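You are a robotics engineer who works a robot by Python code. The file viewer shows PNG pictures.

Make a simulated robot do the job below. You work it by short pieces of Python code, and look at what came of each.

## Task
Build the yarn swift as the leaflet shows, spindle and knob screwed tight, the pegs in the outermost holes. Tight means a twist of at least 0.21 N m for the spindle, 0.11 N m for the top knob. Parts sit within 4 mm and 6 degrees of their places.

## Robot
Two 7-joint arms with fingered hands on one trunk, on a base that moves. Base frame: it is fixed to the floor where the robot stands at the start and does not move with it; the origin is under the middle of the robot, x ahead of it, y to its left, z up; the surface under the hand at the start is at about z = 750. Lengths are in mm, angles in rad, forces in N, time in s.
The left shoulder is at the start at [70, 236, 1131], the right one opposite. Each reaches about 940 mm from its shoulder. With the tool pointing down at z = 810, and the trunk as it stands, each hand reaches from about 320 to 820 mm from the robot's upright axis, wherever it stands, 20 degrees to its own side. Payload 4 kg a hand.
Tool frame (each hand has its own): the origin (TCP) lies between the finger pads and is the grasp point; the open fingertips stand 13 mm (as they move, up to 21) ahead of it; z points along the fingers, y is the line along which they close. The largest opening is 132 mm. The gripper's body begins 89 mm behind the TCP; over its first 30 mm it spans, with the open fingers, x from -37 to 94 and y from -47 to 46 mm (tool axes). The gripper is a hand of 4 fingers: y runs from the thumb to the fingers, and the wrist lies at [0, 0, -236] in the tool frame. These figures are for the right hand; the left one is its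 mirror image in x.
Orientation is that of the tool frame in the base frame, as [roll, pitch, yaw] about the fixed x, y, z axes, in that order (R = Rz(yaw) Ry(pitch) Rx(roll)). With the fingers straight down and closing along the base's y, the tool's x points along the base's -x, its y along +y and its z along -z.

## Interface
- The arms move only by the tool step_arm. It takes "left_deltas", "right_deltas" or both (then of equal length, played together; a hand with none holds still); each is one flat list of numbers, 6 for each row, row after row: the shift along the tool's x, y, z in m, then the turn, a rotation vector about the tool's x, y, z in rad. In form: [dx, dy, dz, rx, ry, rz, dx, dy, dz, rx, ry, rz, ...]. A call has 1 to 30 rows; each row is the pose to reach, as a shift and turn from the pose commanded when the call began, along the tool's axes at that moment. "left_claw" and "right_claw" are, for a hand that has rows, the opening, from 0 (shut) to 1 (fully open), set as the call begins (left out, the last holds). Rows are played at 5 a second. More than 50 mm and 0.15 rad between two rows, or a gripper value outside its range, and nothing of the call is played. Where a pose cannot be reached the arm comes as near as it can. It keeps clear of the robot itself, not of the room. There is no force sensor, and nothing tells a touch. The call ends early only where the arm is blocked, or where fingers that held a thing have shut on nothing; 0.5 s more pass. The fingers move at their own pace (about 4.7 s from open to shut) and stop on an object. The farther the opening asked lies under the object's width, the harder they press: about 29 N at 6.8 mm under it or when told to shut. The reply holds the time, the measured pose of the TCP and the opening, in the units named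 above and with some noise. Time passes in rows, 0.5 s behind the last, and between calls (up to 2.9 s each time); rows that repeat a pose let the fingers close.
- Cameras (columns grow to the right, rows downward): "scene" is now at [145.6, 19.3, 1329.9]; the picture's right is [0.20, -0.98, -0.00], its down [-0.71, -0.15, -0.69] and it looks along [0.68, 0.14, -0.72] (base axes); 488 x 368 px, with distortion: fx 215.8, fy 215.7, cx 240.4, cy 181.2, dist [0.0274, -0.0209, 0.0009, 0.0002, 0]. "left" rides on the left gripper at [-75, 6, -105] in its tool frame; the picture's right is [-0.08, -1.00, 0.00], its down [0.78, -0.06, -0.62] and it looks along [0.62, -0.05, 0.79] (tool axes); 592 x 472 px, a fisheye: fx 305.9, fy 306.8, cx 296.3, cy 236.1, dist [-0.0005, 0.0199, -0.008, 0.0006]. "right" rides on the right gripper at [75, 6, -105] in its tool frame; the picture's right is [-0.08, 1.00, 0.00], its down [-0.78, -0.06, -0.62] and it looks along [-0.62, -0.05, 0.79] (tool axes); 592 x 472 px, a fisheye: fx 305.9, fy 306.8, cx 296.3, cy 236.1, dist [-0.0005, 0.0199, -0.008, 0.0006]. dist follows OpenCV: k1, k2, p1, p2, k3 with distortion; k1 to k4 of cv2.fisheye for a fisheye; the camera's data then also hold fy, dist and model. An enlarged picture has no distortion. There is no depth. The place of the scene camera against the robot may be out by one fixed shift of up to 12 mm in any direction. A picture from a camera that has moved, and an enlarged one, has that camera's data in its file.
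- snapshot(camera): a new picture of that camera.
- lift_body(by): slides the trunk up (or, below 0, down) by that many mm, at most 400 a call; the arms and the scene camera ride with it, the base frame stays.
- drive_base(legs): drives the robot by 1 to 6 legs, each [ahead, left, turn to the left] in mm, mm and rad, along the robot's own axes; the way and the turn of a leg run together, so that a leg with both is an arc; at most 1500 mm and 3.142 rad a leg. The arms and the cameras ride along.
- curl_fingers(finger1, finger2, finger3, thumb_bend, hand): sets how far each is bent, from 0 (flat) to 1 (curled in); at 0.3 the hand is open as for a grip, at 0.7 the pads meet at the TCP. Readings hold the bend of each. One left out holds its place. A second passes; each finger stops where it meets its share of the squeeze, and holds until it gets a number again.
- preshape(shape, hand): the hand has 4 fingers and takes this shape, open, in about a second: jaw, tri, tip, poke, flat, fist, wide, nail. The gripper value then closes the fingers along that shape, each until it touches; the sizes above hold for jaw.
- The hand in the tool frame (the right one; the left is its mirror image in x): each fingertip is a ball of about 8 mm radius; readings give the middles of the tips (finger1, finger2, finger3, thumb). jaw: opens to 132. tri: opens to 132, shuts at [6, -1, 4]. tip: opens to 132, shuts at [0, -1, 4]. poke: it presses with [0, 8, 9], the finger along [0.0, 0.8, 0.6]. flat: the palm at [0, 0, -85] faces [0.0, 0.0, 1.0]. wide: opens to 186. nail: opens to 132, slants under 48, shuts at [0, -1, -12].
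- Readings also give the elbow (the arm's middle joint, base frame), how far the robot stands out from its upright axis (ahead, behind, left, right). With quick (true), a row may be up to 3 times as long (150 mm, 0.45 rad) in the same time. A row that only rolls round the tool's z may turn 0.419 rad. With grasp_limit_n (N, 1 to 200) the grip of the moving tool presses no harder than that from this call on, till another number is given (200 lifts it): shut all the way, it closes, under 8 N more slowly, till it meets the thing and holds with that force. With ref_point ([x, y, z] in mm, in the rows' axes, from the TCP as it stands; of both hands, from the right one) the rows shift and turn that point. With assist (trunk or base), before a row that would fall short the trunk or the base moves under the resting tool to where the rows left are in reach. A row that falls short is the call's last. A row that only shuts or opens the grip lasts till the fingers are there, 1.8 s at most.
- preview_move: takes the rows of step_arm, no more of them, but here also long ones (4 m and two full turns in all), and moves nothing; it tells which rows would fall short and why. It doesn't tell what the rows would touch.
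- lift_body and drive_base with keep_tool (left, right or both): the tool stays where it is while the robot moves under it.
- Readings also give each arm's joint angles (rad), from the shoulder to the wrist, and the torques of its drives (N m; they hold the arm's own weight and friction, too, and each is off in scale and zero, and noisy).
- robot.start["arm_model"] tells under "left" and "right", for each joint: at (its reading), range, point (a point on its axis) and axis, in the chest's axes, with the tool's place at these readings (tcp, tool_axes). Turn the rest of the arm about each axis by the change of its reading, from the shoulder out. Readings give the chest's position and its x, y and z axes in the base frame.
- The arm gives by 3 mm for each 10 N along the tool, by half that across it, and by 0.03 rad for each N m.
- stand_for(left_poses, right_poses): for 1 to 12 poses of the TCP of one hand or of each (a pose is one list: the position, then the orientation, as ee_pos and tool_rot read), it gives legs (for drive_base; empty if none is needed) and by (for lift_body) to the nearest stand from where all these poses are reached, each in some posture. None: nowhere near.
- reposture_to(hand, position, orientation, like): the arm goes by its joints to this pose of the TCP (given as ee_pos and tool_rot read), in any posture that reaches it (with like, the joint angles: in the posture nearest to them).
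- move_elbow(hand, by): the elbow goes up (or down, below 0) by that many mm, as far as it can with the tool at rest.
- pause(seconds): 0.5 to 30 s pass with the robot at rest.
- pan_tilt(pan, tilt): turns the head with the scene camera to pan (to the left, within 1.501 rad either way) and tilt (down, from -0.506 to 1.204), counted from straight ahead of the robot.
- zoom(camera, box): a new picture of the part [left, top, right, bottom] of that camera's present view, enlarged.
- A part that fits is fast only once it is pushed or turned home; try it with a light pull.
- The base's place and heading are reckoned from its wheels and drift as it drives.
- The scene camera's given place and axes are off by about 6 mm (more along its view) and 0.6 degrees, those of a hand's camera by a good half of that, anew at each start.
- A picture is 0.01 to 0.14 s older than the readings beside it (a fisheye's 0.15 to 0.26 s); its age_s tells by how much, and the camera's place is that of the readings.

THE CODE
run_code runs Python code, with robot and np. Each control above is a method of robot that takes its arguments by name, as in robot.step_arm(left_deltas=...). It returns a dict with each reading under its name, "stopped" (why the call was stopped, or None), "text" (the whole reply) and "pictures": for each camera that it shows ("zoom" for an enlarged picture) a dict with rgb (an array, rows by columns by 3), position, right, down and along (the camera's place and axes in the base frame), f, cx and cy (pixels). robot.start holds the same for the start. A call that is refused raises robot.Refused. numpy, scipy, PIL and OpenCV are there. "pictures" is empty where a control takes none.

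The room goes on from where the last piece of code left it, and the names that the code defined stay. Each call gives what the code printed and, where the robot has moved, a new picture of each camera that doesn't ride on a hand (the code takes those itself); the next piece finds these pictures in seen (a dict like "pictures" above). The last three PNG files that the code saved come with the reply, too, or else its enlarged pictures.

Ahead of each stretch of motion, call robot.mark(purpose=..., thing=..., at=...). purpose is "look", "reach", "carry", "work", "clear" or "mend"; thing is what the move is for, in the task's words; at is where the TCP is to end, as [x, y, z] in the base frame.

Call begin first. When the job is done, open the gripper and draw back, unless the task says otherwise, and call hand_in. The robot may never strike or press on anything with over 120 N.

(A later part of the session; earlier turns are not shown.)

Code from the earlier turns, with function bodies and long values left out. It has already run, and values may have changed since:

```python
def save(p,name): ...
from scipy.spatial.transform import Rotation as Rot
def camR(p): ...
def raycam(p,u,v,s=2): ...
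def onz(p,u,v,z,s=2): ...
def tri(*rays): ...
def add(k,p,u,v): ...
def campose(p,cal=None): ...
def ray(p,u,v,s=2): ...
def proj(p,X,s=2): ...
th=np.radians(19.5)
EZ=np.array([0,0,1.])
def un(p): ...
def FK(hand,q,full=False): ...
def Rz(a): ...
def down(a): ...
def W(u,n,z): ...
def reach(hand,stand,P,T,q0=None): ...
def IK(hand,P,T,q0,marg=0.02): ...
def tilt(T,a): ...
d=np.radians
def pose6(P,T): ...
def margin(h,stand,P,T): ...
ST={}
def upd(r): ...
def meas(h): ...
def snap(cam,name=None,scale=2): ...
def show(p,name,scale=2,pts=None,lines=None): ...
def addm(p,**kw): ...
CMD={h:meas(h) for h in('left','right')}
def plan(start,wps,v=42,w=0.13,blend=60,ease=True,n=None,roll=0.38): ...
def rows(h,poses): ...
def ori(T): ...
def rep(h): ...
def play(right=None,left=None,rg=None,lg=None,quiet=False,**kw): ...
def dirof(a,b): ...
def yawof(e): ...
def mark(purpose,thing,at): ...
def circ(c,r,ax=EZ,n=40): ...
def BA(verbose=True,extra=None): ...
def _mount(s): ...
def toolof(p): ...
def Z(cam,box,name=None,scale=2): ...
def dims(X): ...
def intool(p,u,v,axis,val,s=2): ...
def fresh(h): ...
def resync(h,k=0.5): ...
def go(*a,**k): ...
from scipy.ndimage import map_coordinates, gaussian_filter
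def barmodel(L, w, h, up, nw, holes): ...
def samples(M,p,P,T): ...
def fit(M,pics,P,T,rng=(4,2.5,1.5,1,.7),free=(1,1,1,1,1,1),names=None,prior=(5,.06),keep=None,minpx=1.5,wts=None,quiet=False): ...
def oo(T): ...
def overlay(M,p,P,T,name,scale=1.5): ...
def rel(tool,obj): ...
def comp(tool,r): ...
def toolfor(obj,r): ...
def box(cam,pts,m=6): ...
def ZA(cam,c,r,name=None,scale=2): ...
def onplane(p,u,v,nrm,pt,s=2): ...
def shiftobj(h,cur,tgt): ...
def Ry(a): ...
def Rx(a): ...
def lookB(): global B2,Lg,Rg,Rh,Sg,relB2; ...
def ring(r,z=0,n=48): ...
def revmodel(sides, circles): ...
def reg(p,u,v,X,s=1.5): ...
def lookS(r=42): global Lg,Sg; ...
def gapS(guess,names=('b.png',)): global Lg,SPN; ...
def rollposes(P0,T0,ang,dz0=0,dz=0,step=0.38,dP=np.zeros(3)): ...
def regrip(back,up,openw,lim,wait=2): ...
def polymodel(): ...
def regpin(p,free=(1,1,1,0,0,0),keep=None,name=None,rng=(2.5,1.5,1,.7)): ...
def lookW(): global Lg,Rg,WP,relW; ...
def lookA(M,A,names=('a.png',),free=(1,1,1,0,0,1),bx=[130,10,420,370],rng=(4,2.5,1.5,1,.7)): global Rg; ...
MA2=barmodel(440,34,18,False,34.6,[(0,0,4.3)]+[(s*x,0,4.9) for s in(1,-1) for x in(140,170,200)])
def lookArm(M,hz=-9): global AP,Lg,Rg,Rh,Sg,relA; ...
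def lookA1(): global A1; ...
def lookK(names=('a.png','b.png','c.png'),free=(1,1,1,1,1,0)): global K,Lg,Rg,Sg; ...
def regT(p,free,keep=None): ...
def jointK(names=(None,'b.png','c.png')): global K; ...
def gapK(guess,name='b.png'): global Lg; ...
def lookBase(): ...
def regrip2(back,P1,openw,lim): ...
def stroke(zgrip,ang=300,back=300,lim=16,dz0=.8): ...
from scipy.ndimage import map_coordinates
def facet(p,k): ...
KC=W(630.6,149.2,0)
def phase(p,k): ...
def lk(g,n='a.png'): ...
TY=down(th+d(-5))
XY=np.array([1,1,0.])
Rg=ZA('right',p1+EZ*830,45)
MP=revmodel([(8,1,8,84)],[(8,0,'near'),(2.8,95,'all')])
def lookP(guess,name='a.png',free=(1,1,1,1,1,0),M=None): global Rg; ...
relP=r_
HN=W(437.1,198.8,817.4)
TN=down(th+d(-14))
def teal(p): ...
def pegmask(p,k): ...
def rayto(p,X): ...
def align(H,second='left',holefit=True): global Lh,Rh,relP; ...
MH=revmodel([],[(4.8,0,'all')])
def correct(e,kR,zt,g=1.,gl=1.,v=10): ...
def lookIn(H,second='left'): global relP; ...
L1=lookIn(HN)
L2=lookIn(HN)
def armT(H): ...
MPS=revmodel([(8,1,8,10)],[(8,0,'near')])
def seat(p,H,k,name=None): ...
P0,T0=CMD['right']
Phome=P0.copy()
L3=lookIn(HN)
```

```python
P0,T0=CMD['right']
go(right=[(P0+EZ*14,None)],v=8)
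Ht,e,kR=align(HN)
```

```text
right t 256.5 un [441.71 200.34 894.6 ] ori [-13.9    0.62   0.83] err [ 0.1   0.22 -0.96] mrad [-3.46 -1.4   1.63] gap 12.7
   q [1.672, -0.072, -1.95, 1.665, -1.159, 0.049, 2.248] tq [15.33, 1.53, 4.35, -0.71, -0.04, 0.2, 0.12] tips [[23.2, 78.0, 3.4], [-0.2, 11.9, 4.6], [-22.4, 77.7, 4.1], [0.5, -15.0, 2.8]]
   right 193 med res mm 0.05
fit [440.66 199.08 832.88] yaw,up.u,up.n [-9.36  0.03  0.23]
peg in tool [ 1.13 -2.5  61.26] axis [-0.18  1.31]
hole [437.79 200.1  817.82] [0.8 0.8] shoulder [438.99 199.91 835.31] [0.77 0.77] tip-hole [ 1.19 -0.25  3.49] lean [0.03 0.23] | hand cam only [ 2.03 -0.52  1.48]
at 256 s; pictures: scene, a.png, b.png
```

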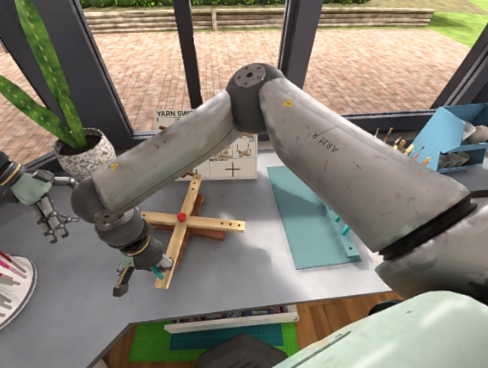

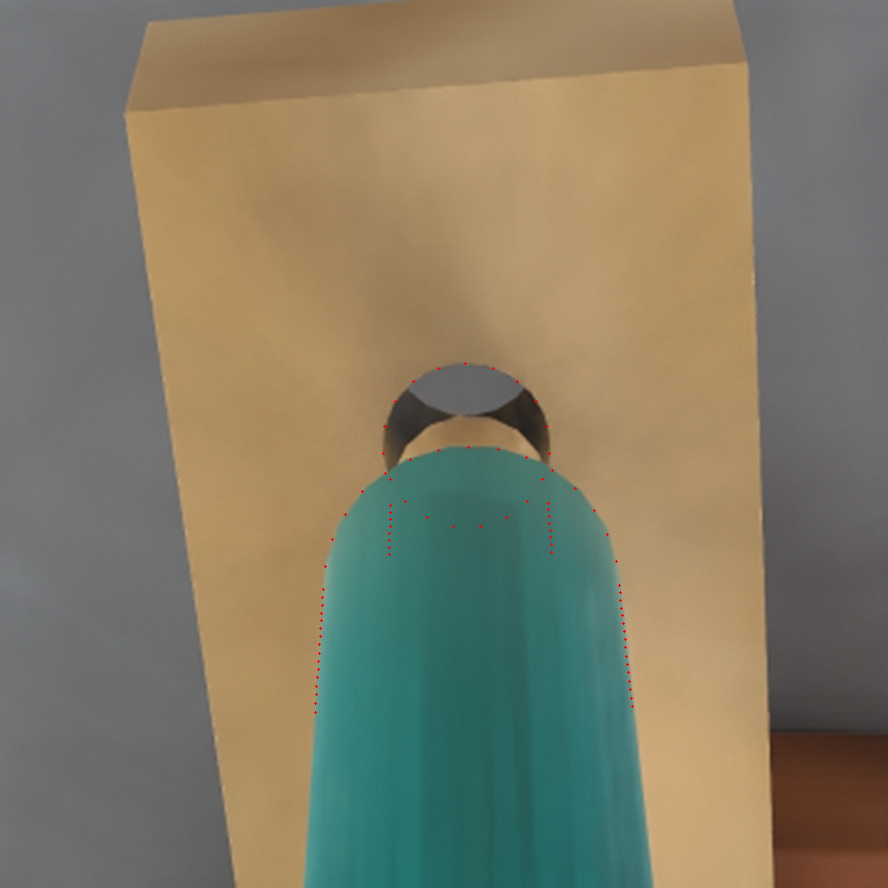

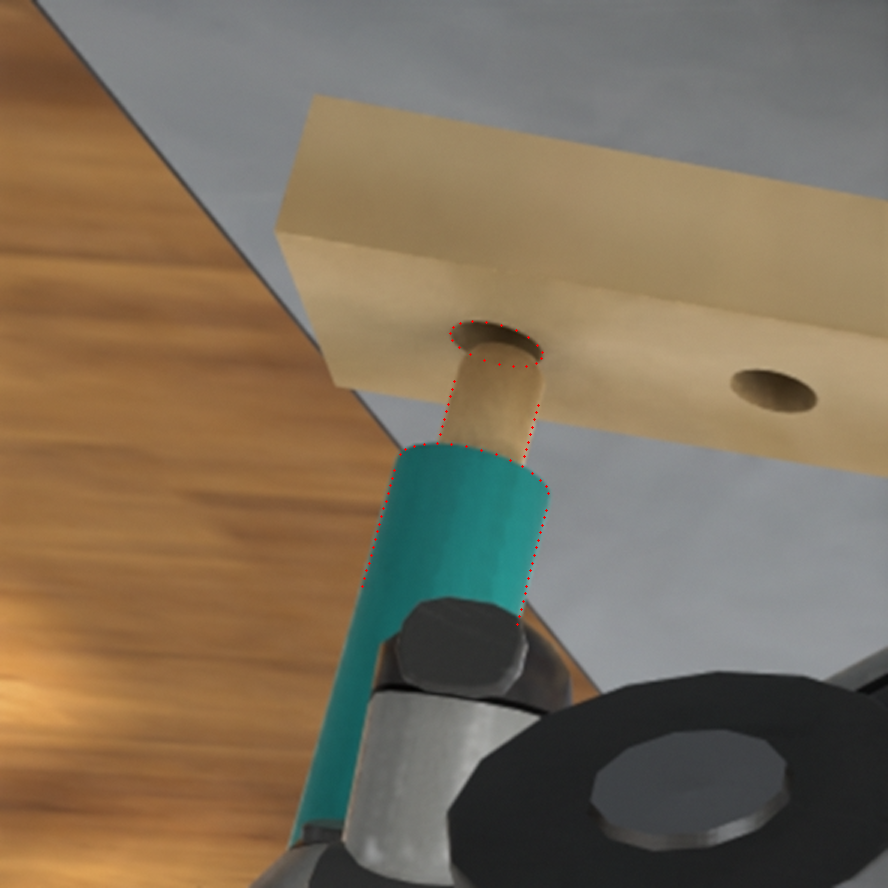

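```python
P0,T0=CMD['right']; sh=W(-1.3,0,0)
zs=[0.3,2.5,6,11,16,20,23,25]
print(P0[2]-Phome[2])
play(right=[(P0+sh-EZ*z,T0) for z in zs])
L4=lookIn(HN); seat(L4,HN-EZ*3,(HN-EZ*4,Rz(th)))
Lw2=ZA('left',KC+EZ*800,240,'c.png',1.5)
```

```text
20.5
right t 258.5 un [437.88 201.49 871.5 ] ori [-13.9    0.63   0.88] err [-2.43  1.36  0.94] mrad [-2.49 -1.64  1.63] gap 12.7
   q [1.628, -0.087, -1.981, 1.632, -1.136, 0.017, 2.231] tq [15.32, 0.08, 4.48, -1.26, 0.08, 0.05, 0.09] tips [[23.2, 78.0, 3.4], [-0.2, 11.9, 4.6], [-22.4, 77.7, 4.1], [0.5, -15.0, 2.8]]
   right 190 med res mm 0.07
fit [438.34 199.84 809.69] yaw,up.u,up.n [-9.41 -0.25  0.47]
peg in tool [ 0.92 -2.52 60.81] axis [0.11 1.35]
hole [434.33 193.68 808.31] shoulder above arm -0.73 side 0.73
at 259 s; pictures: scene, a.png, b.png, c.png
```

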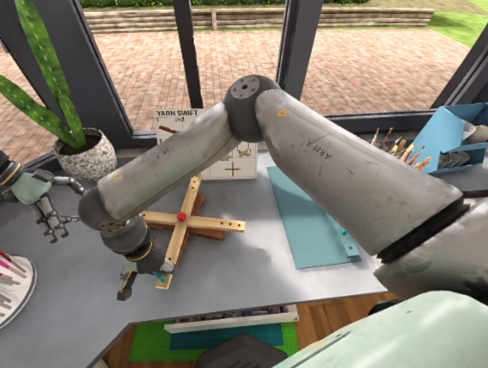

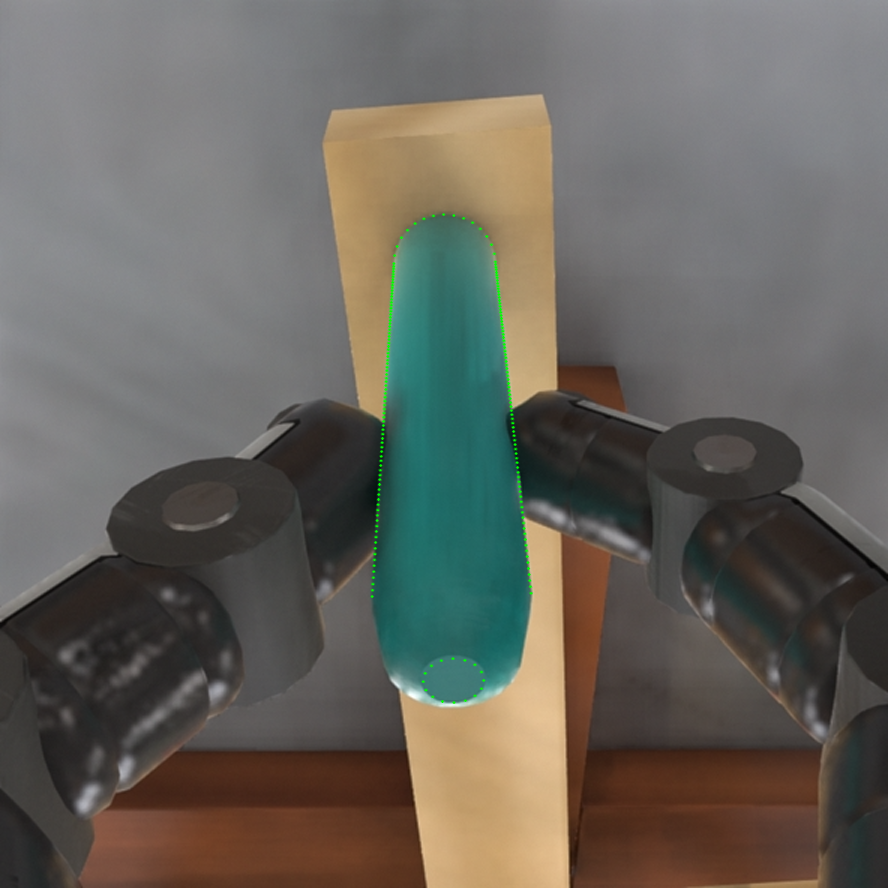

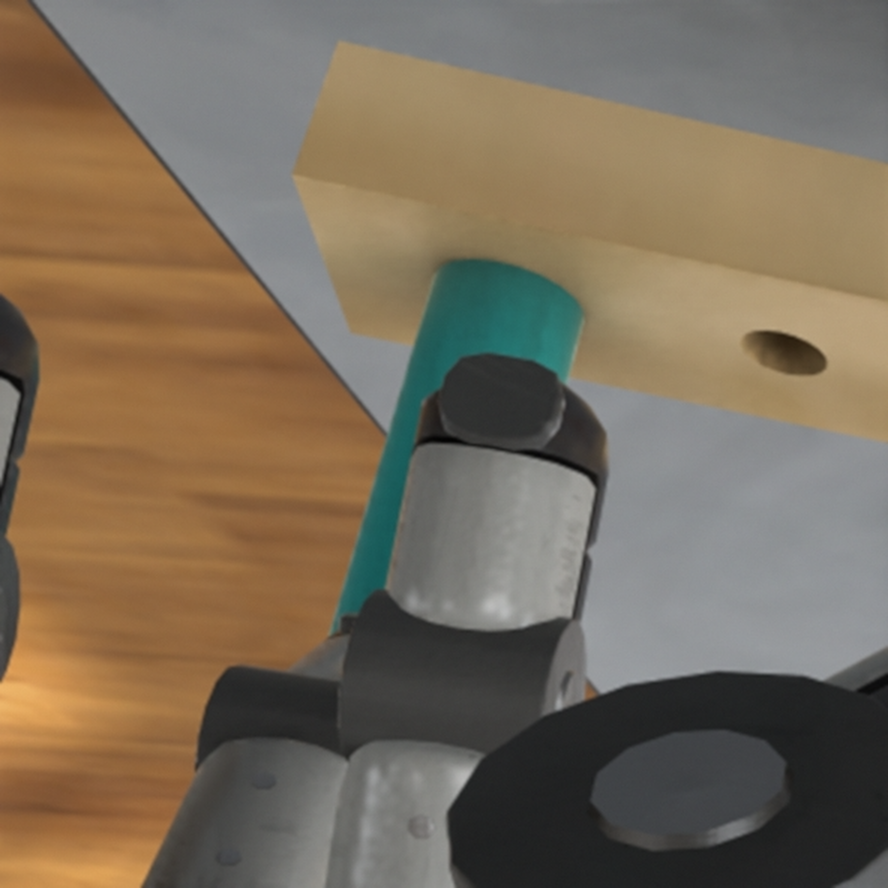

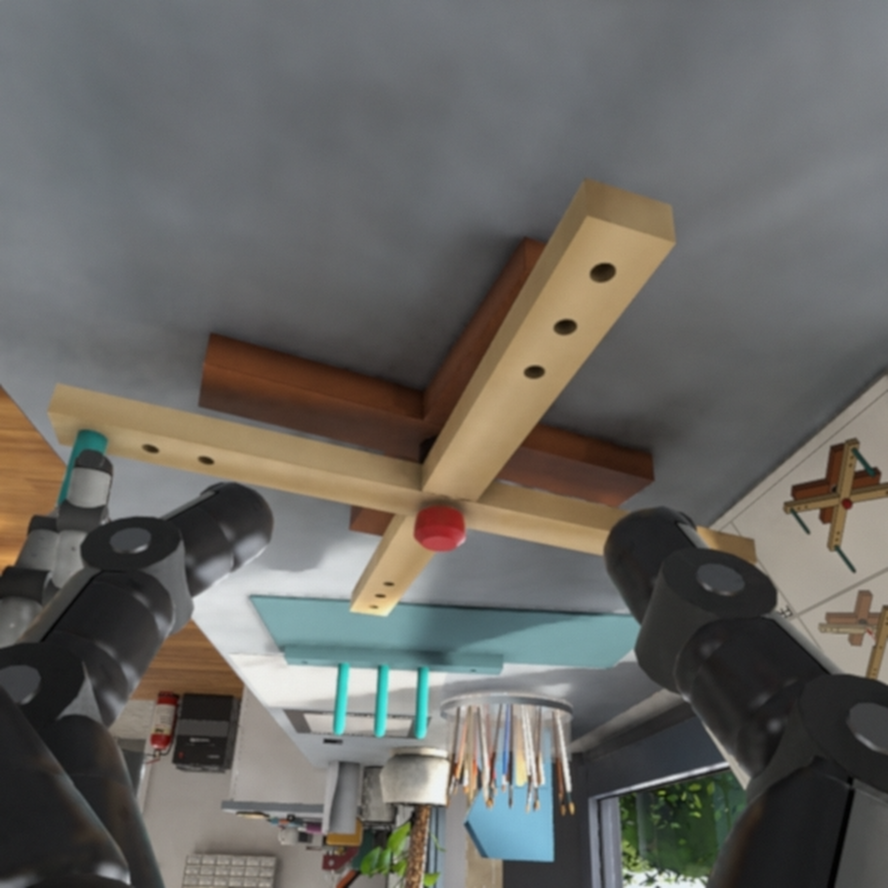

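```python
P0,T0=CMD['right']
go(right=[(P0+EZ*9.5,None)],v=5)
L5=lookIn(HN); seat(L5,HN,(HN+EZ*1.5,Rz(th)))
```

```text
right t 260.0 un [438.42 200.34 880.1 ] ori [-13.9    0.45   0.87] err [-1.89  0.22  0.04] mrad [-2.74  1.51  1.63] gap 12.7
   q [1.642, -0.079, -1.963, 1.649, -1.152, 0.026, 2.239] tq [15.96, 0.29, 4.42, -1.93, -0.09, 0.11, 0.01] tips [[23.2, 78.0, 3.4], [-0.2, 11.9, 4.6], [-22.4, 77.7, 4.1], [0.5, -15.0, 2.8]]
   right 194 med res mm 0.06
fit [436.58 199.22 819.62] yaw,up.u,up.n [-9.39 -0.07  0.36]
peg in tool [ 1.08 -2.55 61.19] axis [-0.1   1.38]
hole [436.49 197.78 817.46] shoulder above arm 2.45 side 0.37
at 260 s; pictures: scene, a.png, b.png
```

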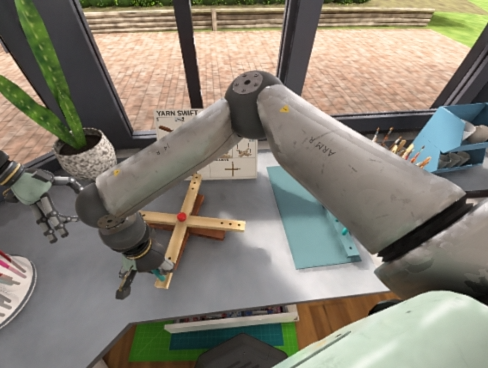

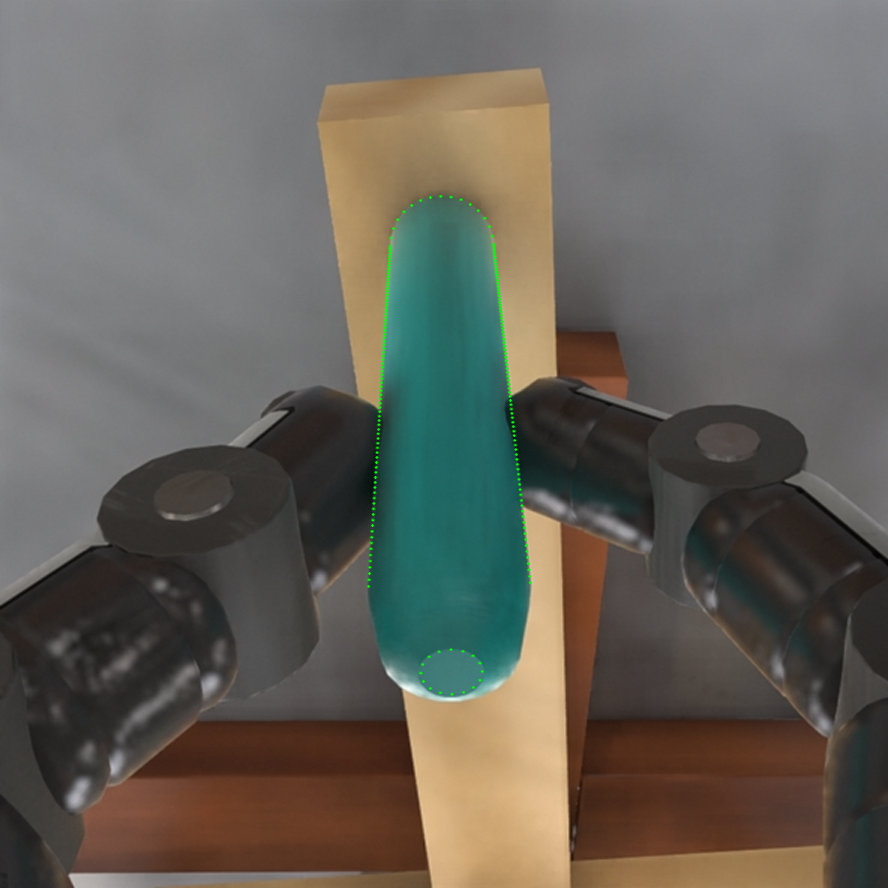

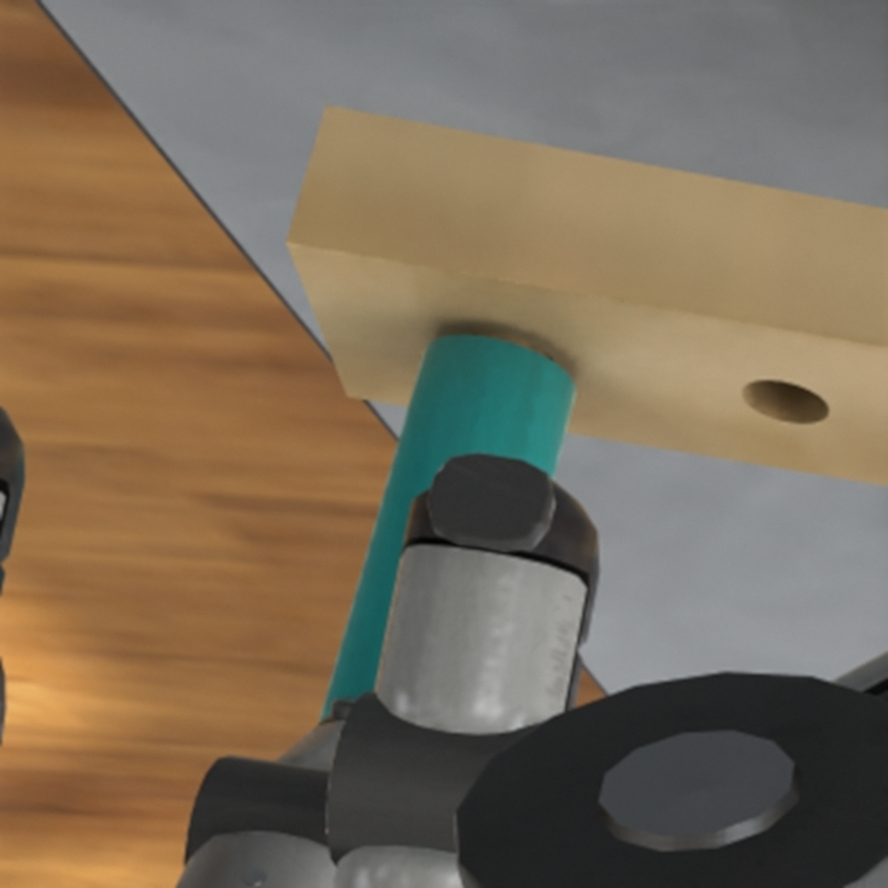

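```python
P0,T0=CMD['right']
mark('clear','first peg',P0+EZ*57)
play(right=[(P0-EZ*2,T0),(P0-EZ*3.5,T0)],quiet=True)
def release_and_reach(pg,name,dz=60):
    P0,T0=CMD['right']
    play(right=[(P0,T0)],rg=36,quiet=True)
    mark('reach',name,pg+EZ*838)
    Pu=P0+EZ*dz; dirv=(pg-P0)*XY; dirv/=np.linalg.norm(dirv)
    path=plan((P0,T0),[(Pu+EZ*14,None),(Pu+EZ*6+dirv*200,None),(pg+EZ*912-dirv*45,TY),(pg+EZ*900,None)],v=46,blend=22)
    t=robot.preview_move(right_deltas=rows('right',path))['text']
    if not t.startswith('every'): print(t); return
    play(right=path)
def overpeg(pg):
    global Rg
    Rg=ZA('right',pg+EZ*830,45)
    k=fit(MP,[Rg],pg+EZ*776.5,Rz(th),free=(1,1,1,0,0,0),rng=(4,3,2,1.5,1,.7,.5),names=['a.png']); r=rel(Rg['tool'],k)[0]; print(r); return k,r
p2=W(523.2,-414.3,0); OFF=W(3,-0.3,0)
release_and_reach(p2+OFF,'second peg')
k,r_=overpeg(p2)
L6=ZA('left',HN+EZ*15,40,'b.png',1.5); seat(L6,HN-EZ*1,(HN-EZ*1,Rz(th)))
S_=ZA('scene',KC+EZ*800,270,'c.png',2)
```

```text
right t 266.8 un [ 523.49 -416.22  897.7 ] ori [-4.91 -0.13 -0.14] err [-2.71 -1.62 -2.3 ] mrad [-2.41  2.22  1.52] gap 37.1
   q [1.878, 1.67, -2.126, 1.939, -1.353, -0.113, 0.623] tq [5.43, -6.74, 4.45, -0.56, -0.01, 0.2, 0.02] tips [[22.8, 103.2, -11.7], [-1.0, 26.0, 6.3], [-22.1, 102.7, -12.3], [0.4, -27.6, 3.5]]
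   right 196 med res mm 0.04
fit [ 522.95 -414.04  778.41] yaw,up.u,up.n [0. 0. 0.]
[ -0.26   1.55 120.11]
hole [436.2  197.84 816.67] shoulder above arm 0.06 side 0.33
at 267 s; pictures: scene, a.png, b.png, c.png
```

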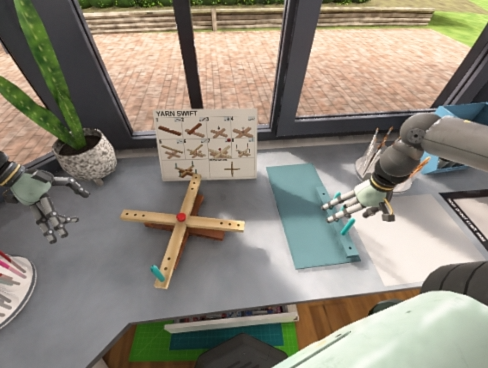

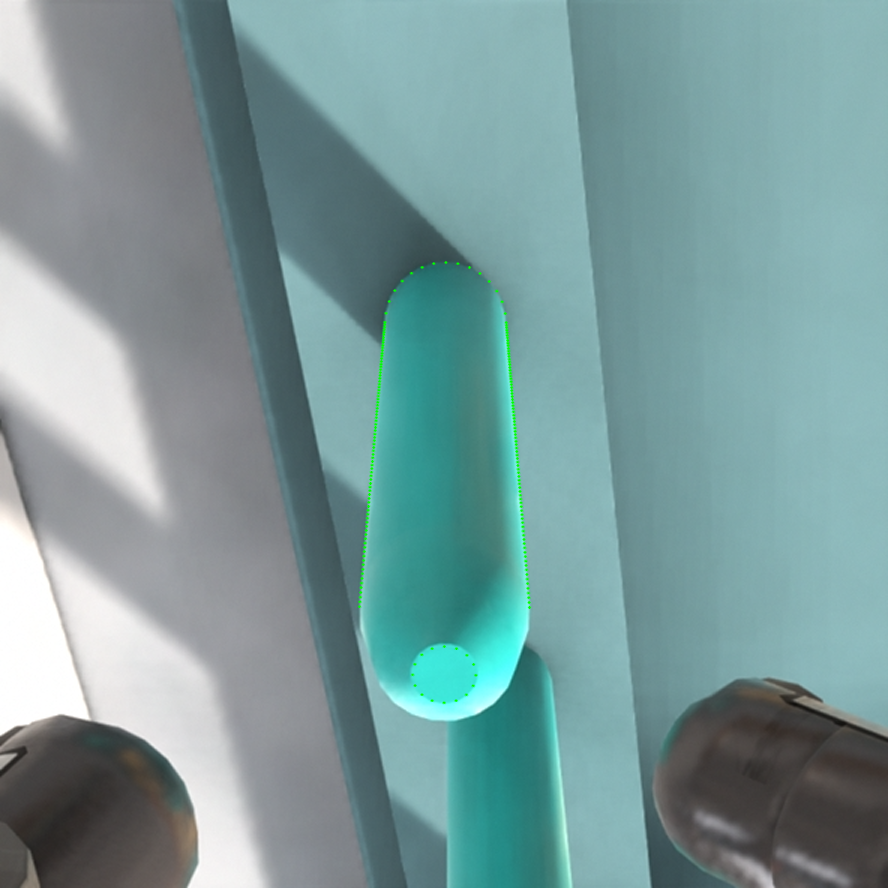

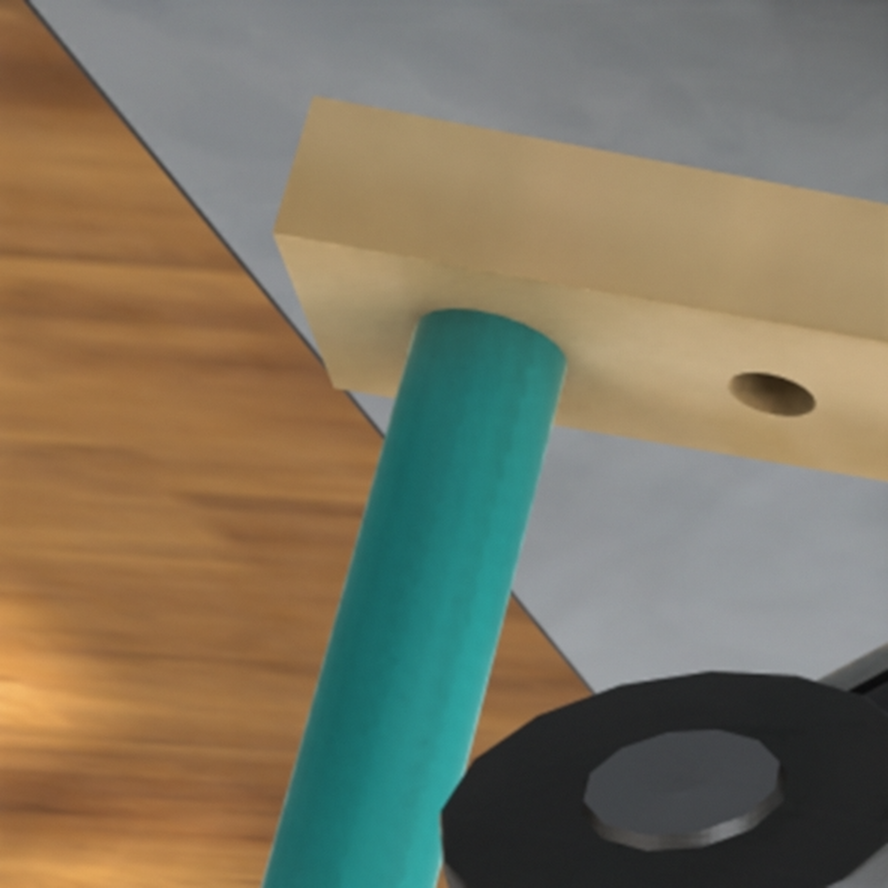

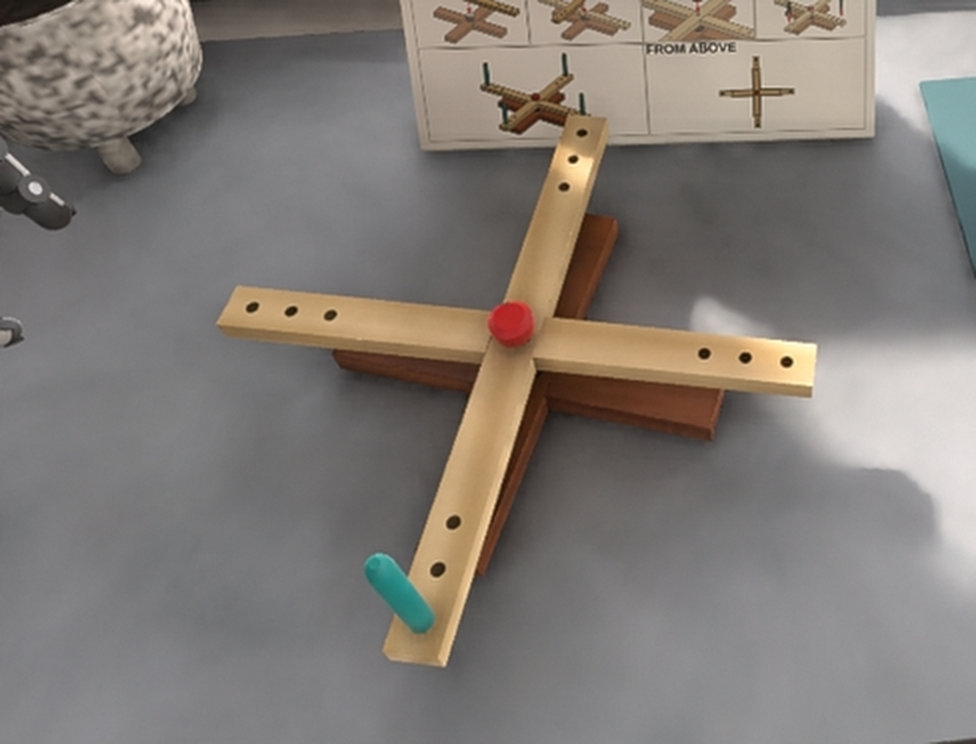

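```python
def holes(p,guess):
    return fit(MH,[p],guess,np.eye(3),free=(1,1,0,0,0,0),rng=(4,3,2,1.2,.8),quiet=True,prior=(8,.1))[0]
HR=holes(ZA('scene',W(583,-44,817.4),50),W(583.3,-44.2,817.4)); print(un(HR))
P0,T0=CMD['right']
go(right=[(P0+T0@np.array([r_[0]+.3,r_[1]-.3,0])-EZ*(r_[2]-60.5),None)],v=26,rg=30)
k,r_=lookP(k,free=(1,1,1,0,0,0))
```

```text
[582.12 -43.99 817.4 ]
right t 268.1 un [ 525.19 -413.21  841.1 ] ori [-4.91 -0.25 -0.24] err [-1.07  0.14  0.71] mrad [-4.23  4.38  1.53] gap 29.8
   q [1.754, 1.588, -2.224, 1.869, -1.126, -0.134, 0.609] tq [6.47, -3.22, 4.87, 0.39, -0.07, 0.13, -0.02] tips [[23.7, 99.6, -10.2], [0.3, 22.3, 5.4], [-22.6, 99.3, -8.6], [0.1, -24.8, 3.3]]
   right 178 med res mm 0.07
fit [ 521.56 -415.19  779.72] yaw,up.u,up.n [0. 0. 0.]
peg in tool [ 1.38 -2.09 60.57] axis [ 0.35 -0.21]
at 268 s; pictures: scene, a.png
```

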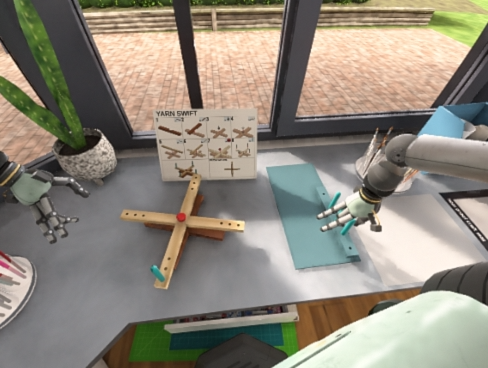

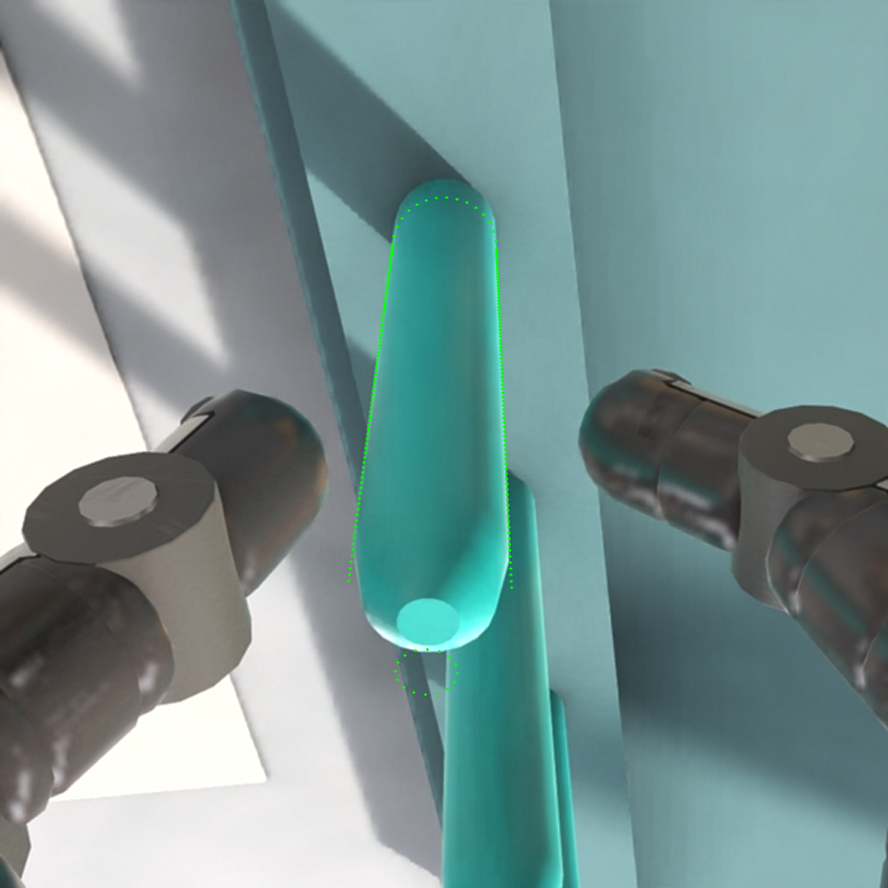

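```python
def score(p,k,M=None):
    im=gaussian_filter(np.sqrt(p['rgb'].astype(float)+8)*16,(0.7,0.7,0))
    X,Tn,X0=samples(M or MP,p,*k); uv=proj(p,X,1); t=proj(p,X+Tn*.1,1)-uv; t/=np.linalg.norm(t,axis=1,keepdims=True); nn=t[:,::-1]*[1,-1]
    f=lambda q:np.stack([map_coordinates(im[...,c],[q[:,1],q[:,0]],order=1,mode='nearest') for c in range(3)],-1)
    g=np.minimum(np.linalg.norm(f(uv+nn*.7)-f(uv-nn*.7),axis=1),12)
    return g[X0[:,2]>94].mean()+g[X0[:,2]<.1].mean()+g.mean()
def lookP(guess,name='a.png',free=(1,1,1,1,1,0),M=None):
    global Rg
    Rg=ZA('right',guess[0]+guess[1][:,2]*60,48)
    ks=[fit(MP,[Rg],guess[0]+EZ*dz,guess[1],free=(1,1,1,0,0,0),rng=(3,2,1.5,1,.7),prior=(10,.2),quiet=True) for dz in(-7,-3.5,0,3.5,7)]
    k=max(ks,key=lambda k:score(Rg,k))
    k=fit(MP,[Rg],*k,free=free,rng=(2,1.5,1,.7,.5),names=[name],prior=(10,.2),quiet=True)
    r=rel(Rg['tool'],k); print('peg',un(k[0]),oo(k[1])[1:],'in tool',r[0],'axis',np.degrees(r[1][:2,2]),'score %.1f'%score(Rg,k))
    return k,r
k,r_=lookP(k,free=(1,1,1,0,0,0))
```

```text
peg [ 521.2  -415.14  773.16] [0. 0.] in tool [ 1.71 -2.04 67.13] axis [ 0.35 -0.21] score 33.4
at 268 s; pictures: a.png
```

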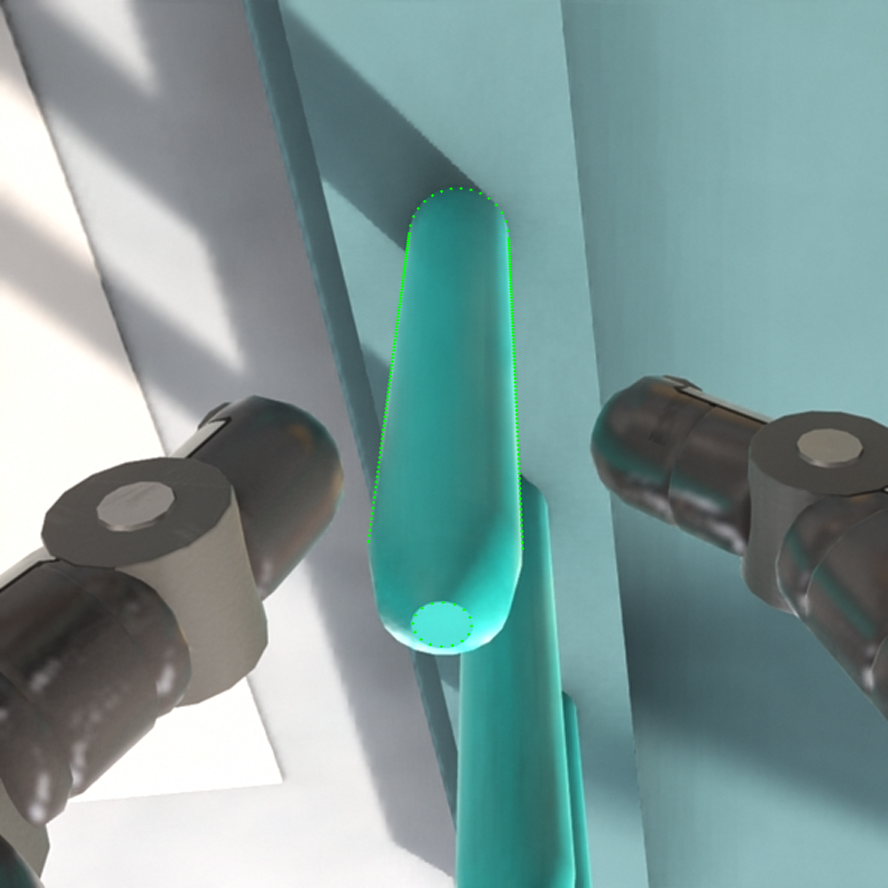

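```python
def grip_and_carry(shift,H,name):
    global relP
    P0,T0=CMD['right']; P1=P0+T0@np.array(shift)
    play(right=[(P1,T0)]*3,rg=0,grasp_limit_n=18)
    k2,relP=lookP(k,name='c.png')
    if abs(relP[0][0])>3.5 or ST['right_finger_gap']<8: print('check grip'); return
    mark('carry',name,H+EZ*relP[0][2])
    up=[(P1+EZ*z,T0) for z in (3,9,17,28)]
    lean=Rot.from_rotvec([-d(.6),0,0]).as_matrix()
    ax=TN@lean.T@relP[1][:,2] if False else TN@(relP[1][:,2]+[0,d(.6),0]); ax/=np.linalg.norm(ax)
    T1=Rot.from_rotvec(np.cross(ax,EZ)).as_matrix()@TN
    Pt=H+EZ*27-T1@(relP[0]+[0,-.8,0])+W(2.8,0.5,1)
    path=up+plan(up[-1],[(P1+EZ*62+W(0,25,0),None),(Pt+W(-10,-70,8),T1),(Pt,None)],v=46,blend=30)
    t=robot.preview_move(right_deltas=rows('right',path))['text']
    if not t.startswith('every'): print(t); return
    play(right=path); return True
if grip_and_carry([1.6,-0.5,1.0],HR,'second peg'):
    Ht,e,kR=align(HR)
```

```text
right t 269.2 un [ 523.66 -413.63  840.3 ] ori [-4.91 -0.13 -0.14] err [-0.96  0.08  0.91] mrad [-2.41  2.22  1.52] gap 9.3
   q [1.752, 1.593, -2.224, 1.873, -1.122, -0.136, 0.607] tq [6.79, -3.35, 4.64, 0.45, -0.27, 0.23, 0.06] tips [[23.5, 98.7, -8.6], [0.1, 13.8, 5.9], [-23.0, 98.2, -8.1], [-0.1, -17.5, 3.8]]
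peg [ 522.73 -415.46  777.48] [0.02 0.51] in tool [ 0.2  -1.51 62.39] axis [0.14 0.34] score 31.4
right t 272.7 un [585.68 -41.69 906.5 ] ori [-13.97   0.02   1.03] err [ 0.1   0.63 -1.32] mrad [1.61 1.19 0.58] gap 10.6
   q [1.616, 0.674, -1.89, 1.843, -1.257, -0.038, 1.672] tq [15.44, -0.7, 4.76, -0.4, 0.11, -0.08, -0.01] tips [[22.5, 77.7, 3.3], [-0.6, 11.9, 5.3], [-22.5, 76.7, 2.7], [-0.8, -14.9, 3.5]]
peg [584.72 -44.49 844.05] [0.54 0.05] in tool [-0.16 -2.65 62.9 ] axis [-0.27  1.2 ] score 30.2
hole [581.62 -43.92 818.67] [0.55 0.55] shoulder [583.86 -44.25 845.08] [0.43 0.43] tip-hole [ 2.1  -0.34 12.41] lean [0.54 0.05] | hand cam only [ 1.96 -0.31 12.66]
at 273 s; pictures: scene, c.png, a.png, b.png
```

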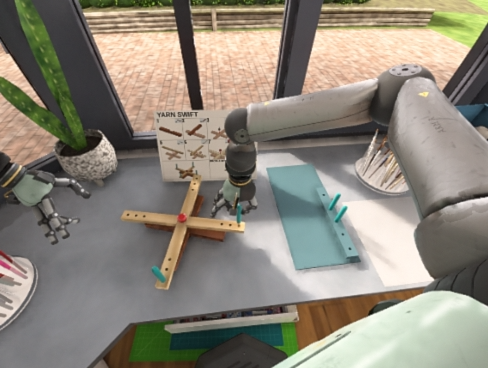

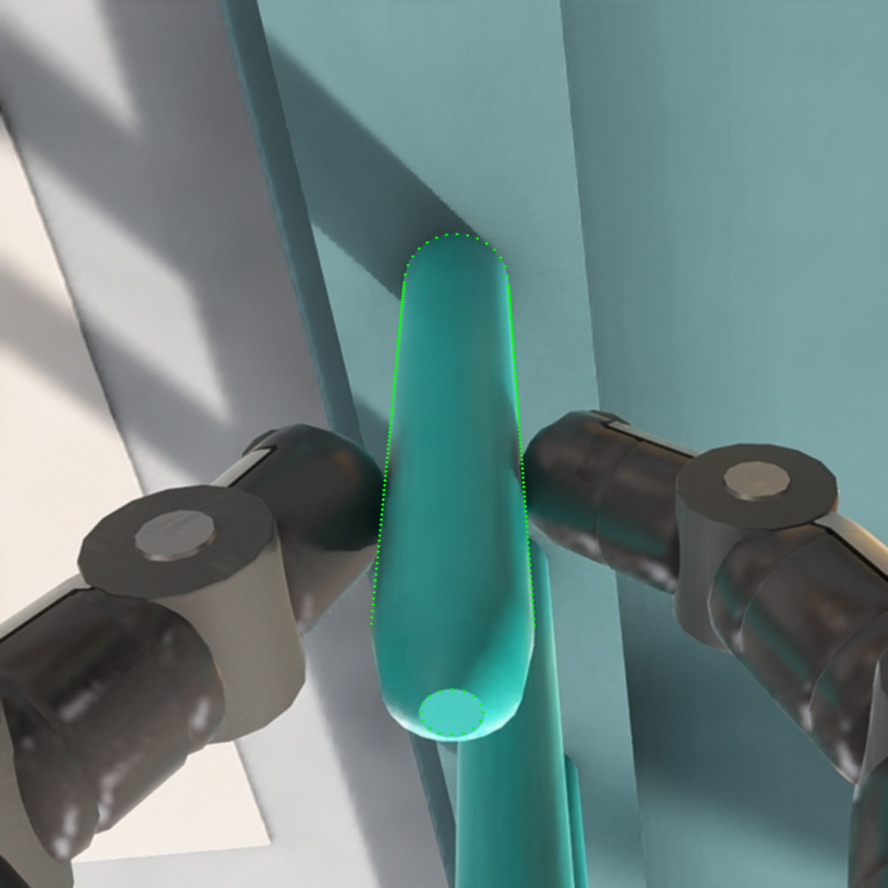

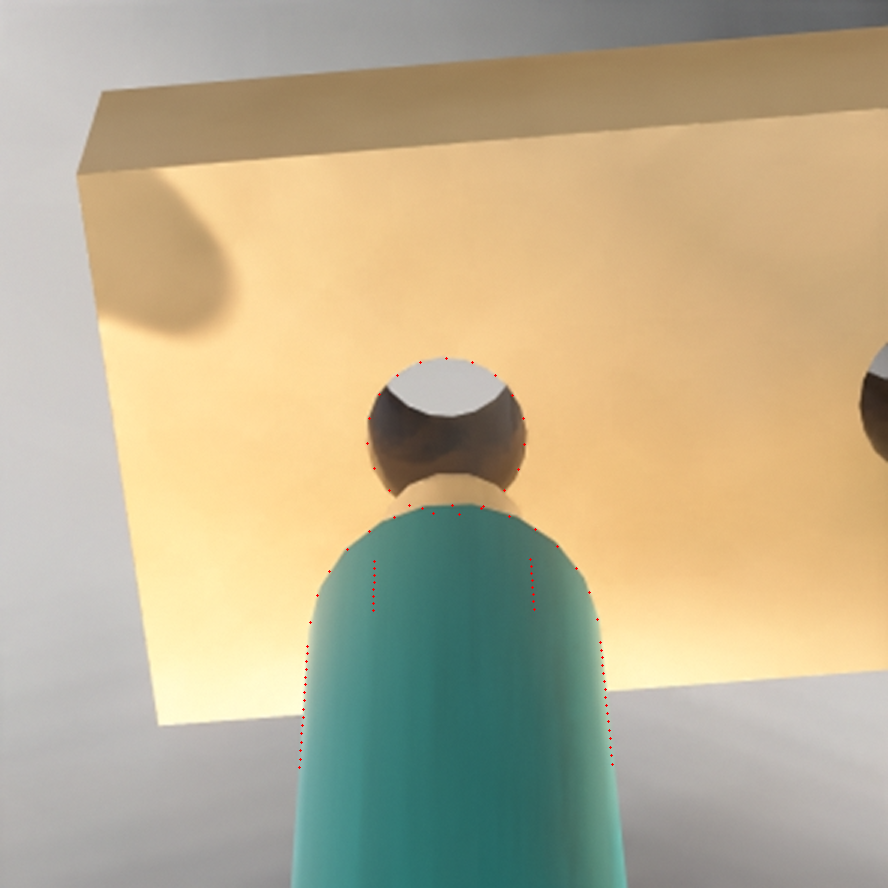

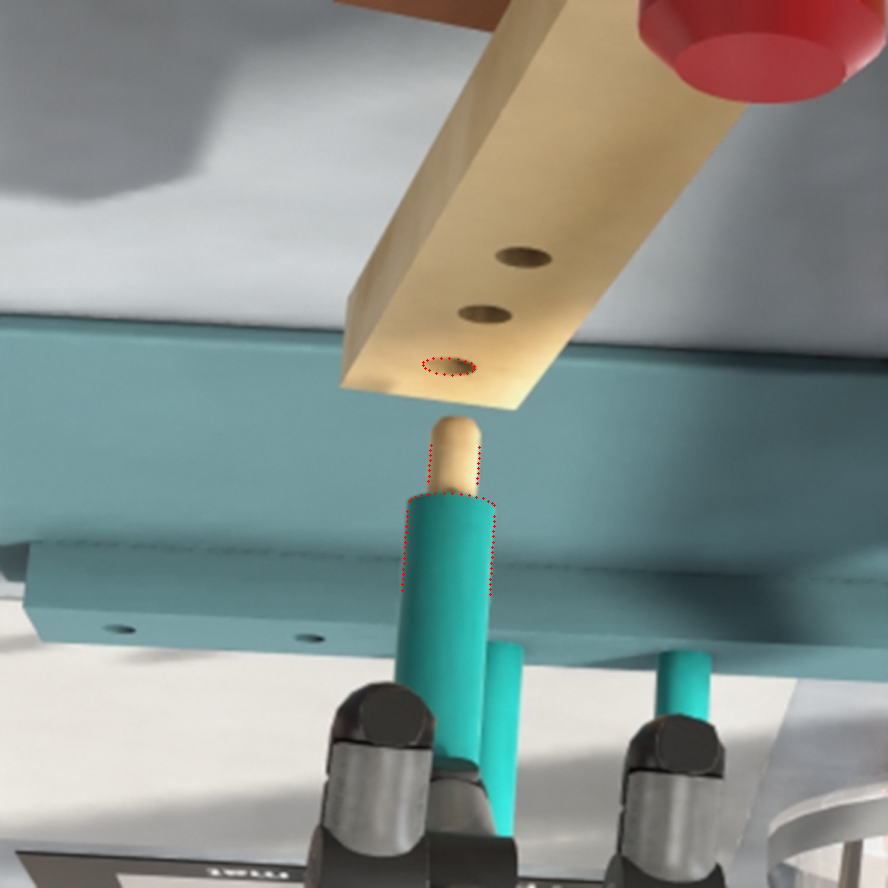

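```python
P1,T1=correct(e,kR,3.0,g=.9,gl=.6)
go(right=[(P1,T1)],v=8)
Ht,e,kR=align(HR)
```

```text
right t 273.7 un [583.46 -41.97 898.9 ] ori [-13.86   0.05   1.14] err [0.21 0.09 0.49] mrad [3.01 6.36 2.58] gap 10.6
   q [1.602, 0.668, -1.895, 1.841, -1.246, -0.052, 1.674] tq [15.18, -0.03, 4.36, -0.51, 0.07, 0.04, 0.01] tips [[22.5, 77.7, 3.3], [-0.6, 11.9, 5.3], [-22.5, 76.7, 2.7], [-0.8, -14.9, 3.5]]
peg [582.94 -43.83 832.73] [ 1.36 -0.21] in tool [-1.16 -2.8  65.58] axis [-1.11  1.23] score 28.8
hole [580.95 -44.51 817.99] [0.09 0.09] shoulder [581.18 -43.23 837.36] [0.09 0.09] tip-hole [-0.1   1.33  5.38] lean [ 1.36 -0.21] | hand cam only [1.36 0.82 1.34]
at 274 s; pictures: scene, a.png, b.png
```

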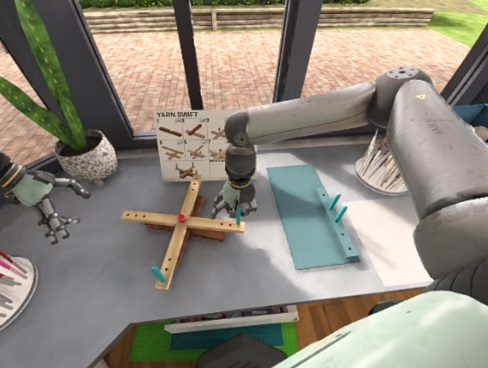

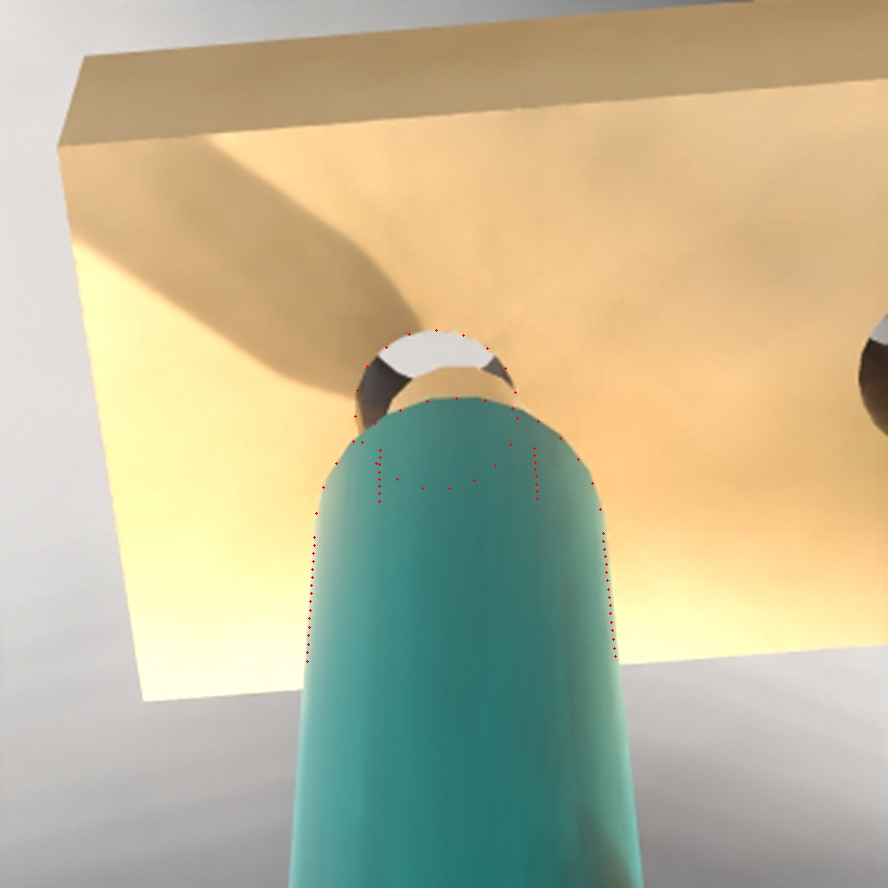

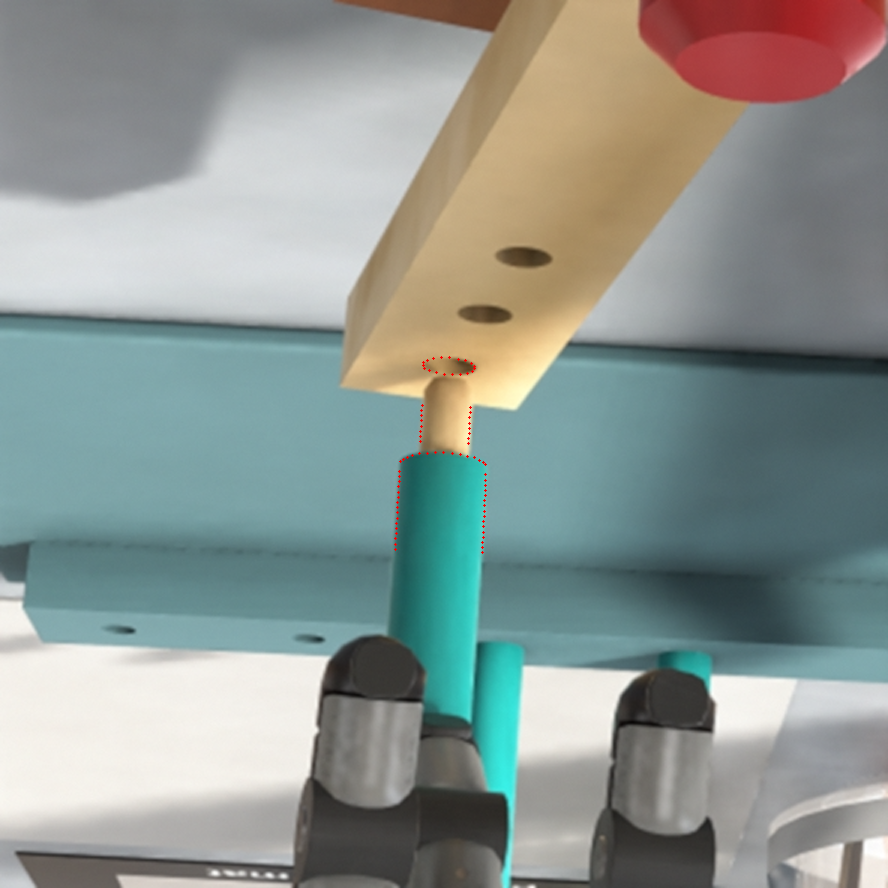

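```python
P0,T0=CMD['right']; sh=-e*XY
play(right=[(P0+sh-EZ*z,T0) for z in (1,4,8,11,12.5)])
L1=lookIn(HR); seat(L1,HR,(HR+EZ*7,Rz(th)),'c.png')
```

```text
right t 274.9 un [583.04 -42.25 884.7 ] ori [-13.91   0.19   0.99] err [-0.31  1.14 -1.21] mrad [0.34 3.92 1.58] gap 10.6
   q [1.576, 0.663, -1.904, 1.824, -1.227, -0.073, 1.66] tq [15.71, -0.82, 4.62, 0.05, 0.1, 0.01, -0.03] tips [[22.5, 77.7, 3.3], [-0.6, 11.9, 5.3], [-22.5, 76.7, 2.7], [-0.8, -14.9, 3.5]]
peg [582.88 -43.19 819.01] [ 1.01 -0.16] in tool [-0.75 -2.76 64.52] axis [-0.77  1.21] score 28.9
hole [581.   -44.45 818.12] shoulder above arm 6.36 side 0.42
at 275 s; pictures: scene, a.png, b.png, c.png
```

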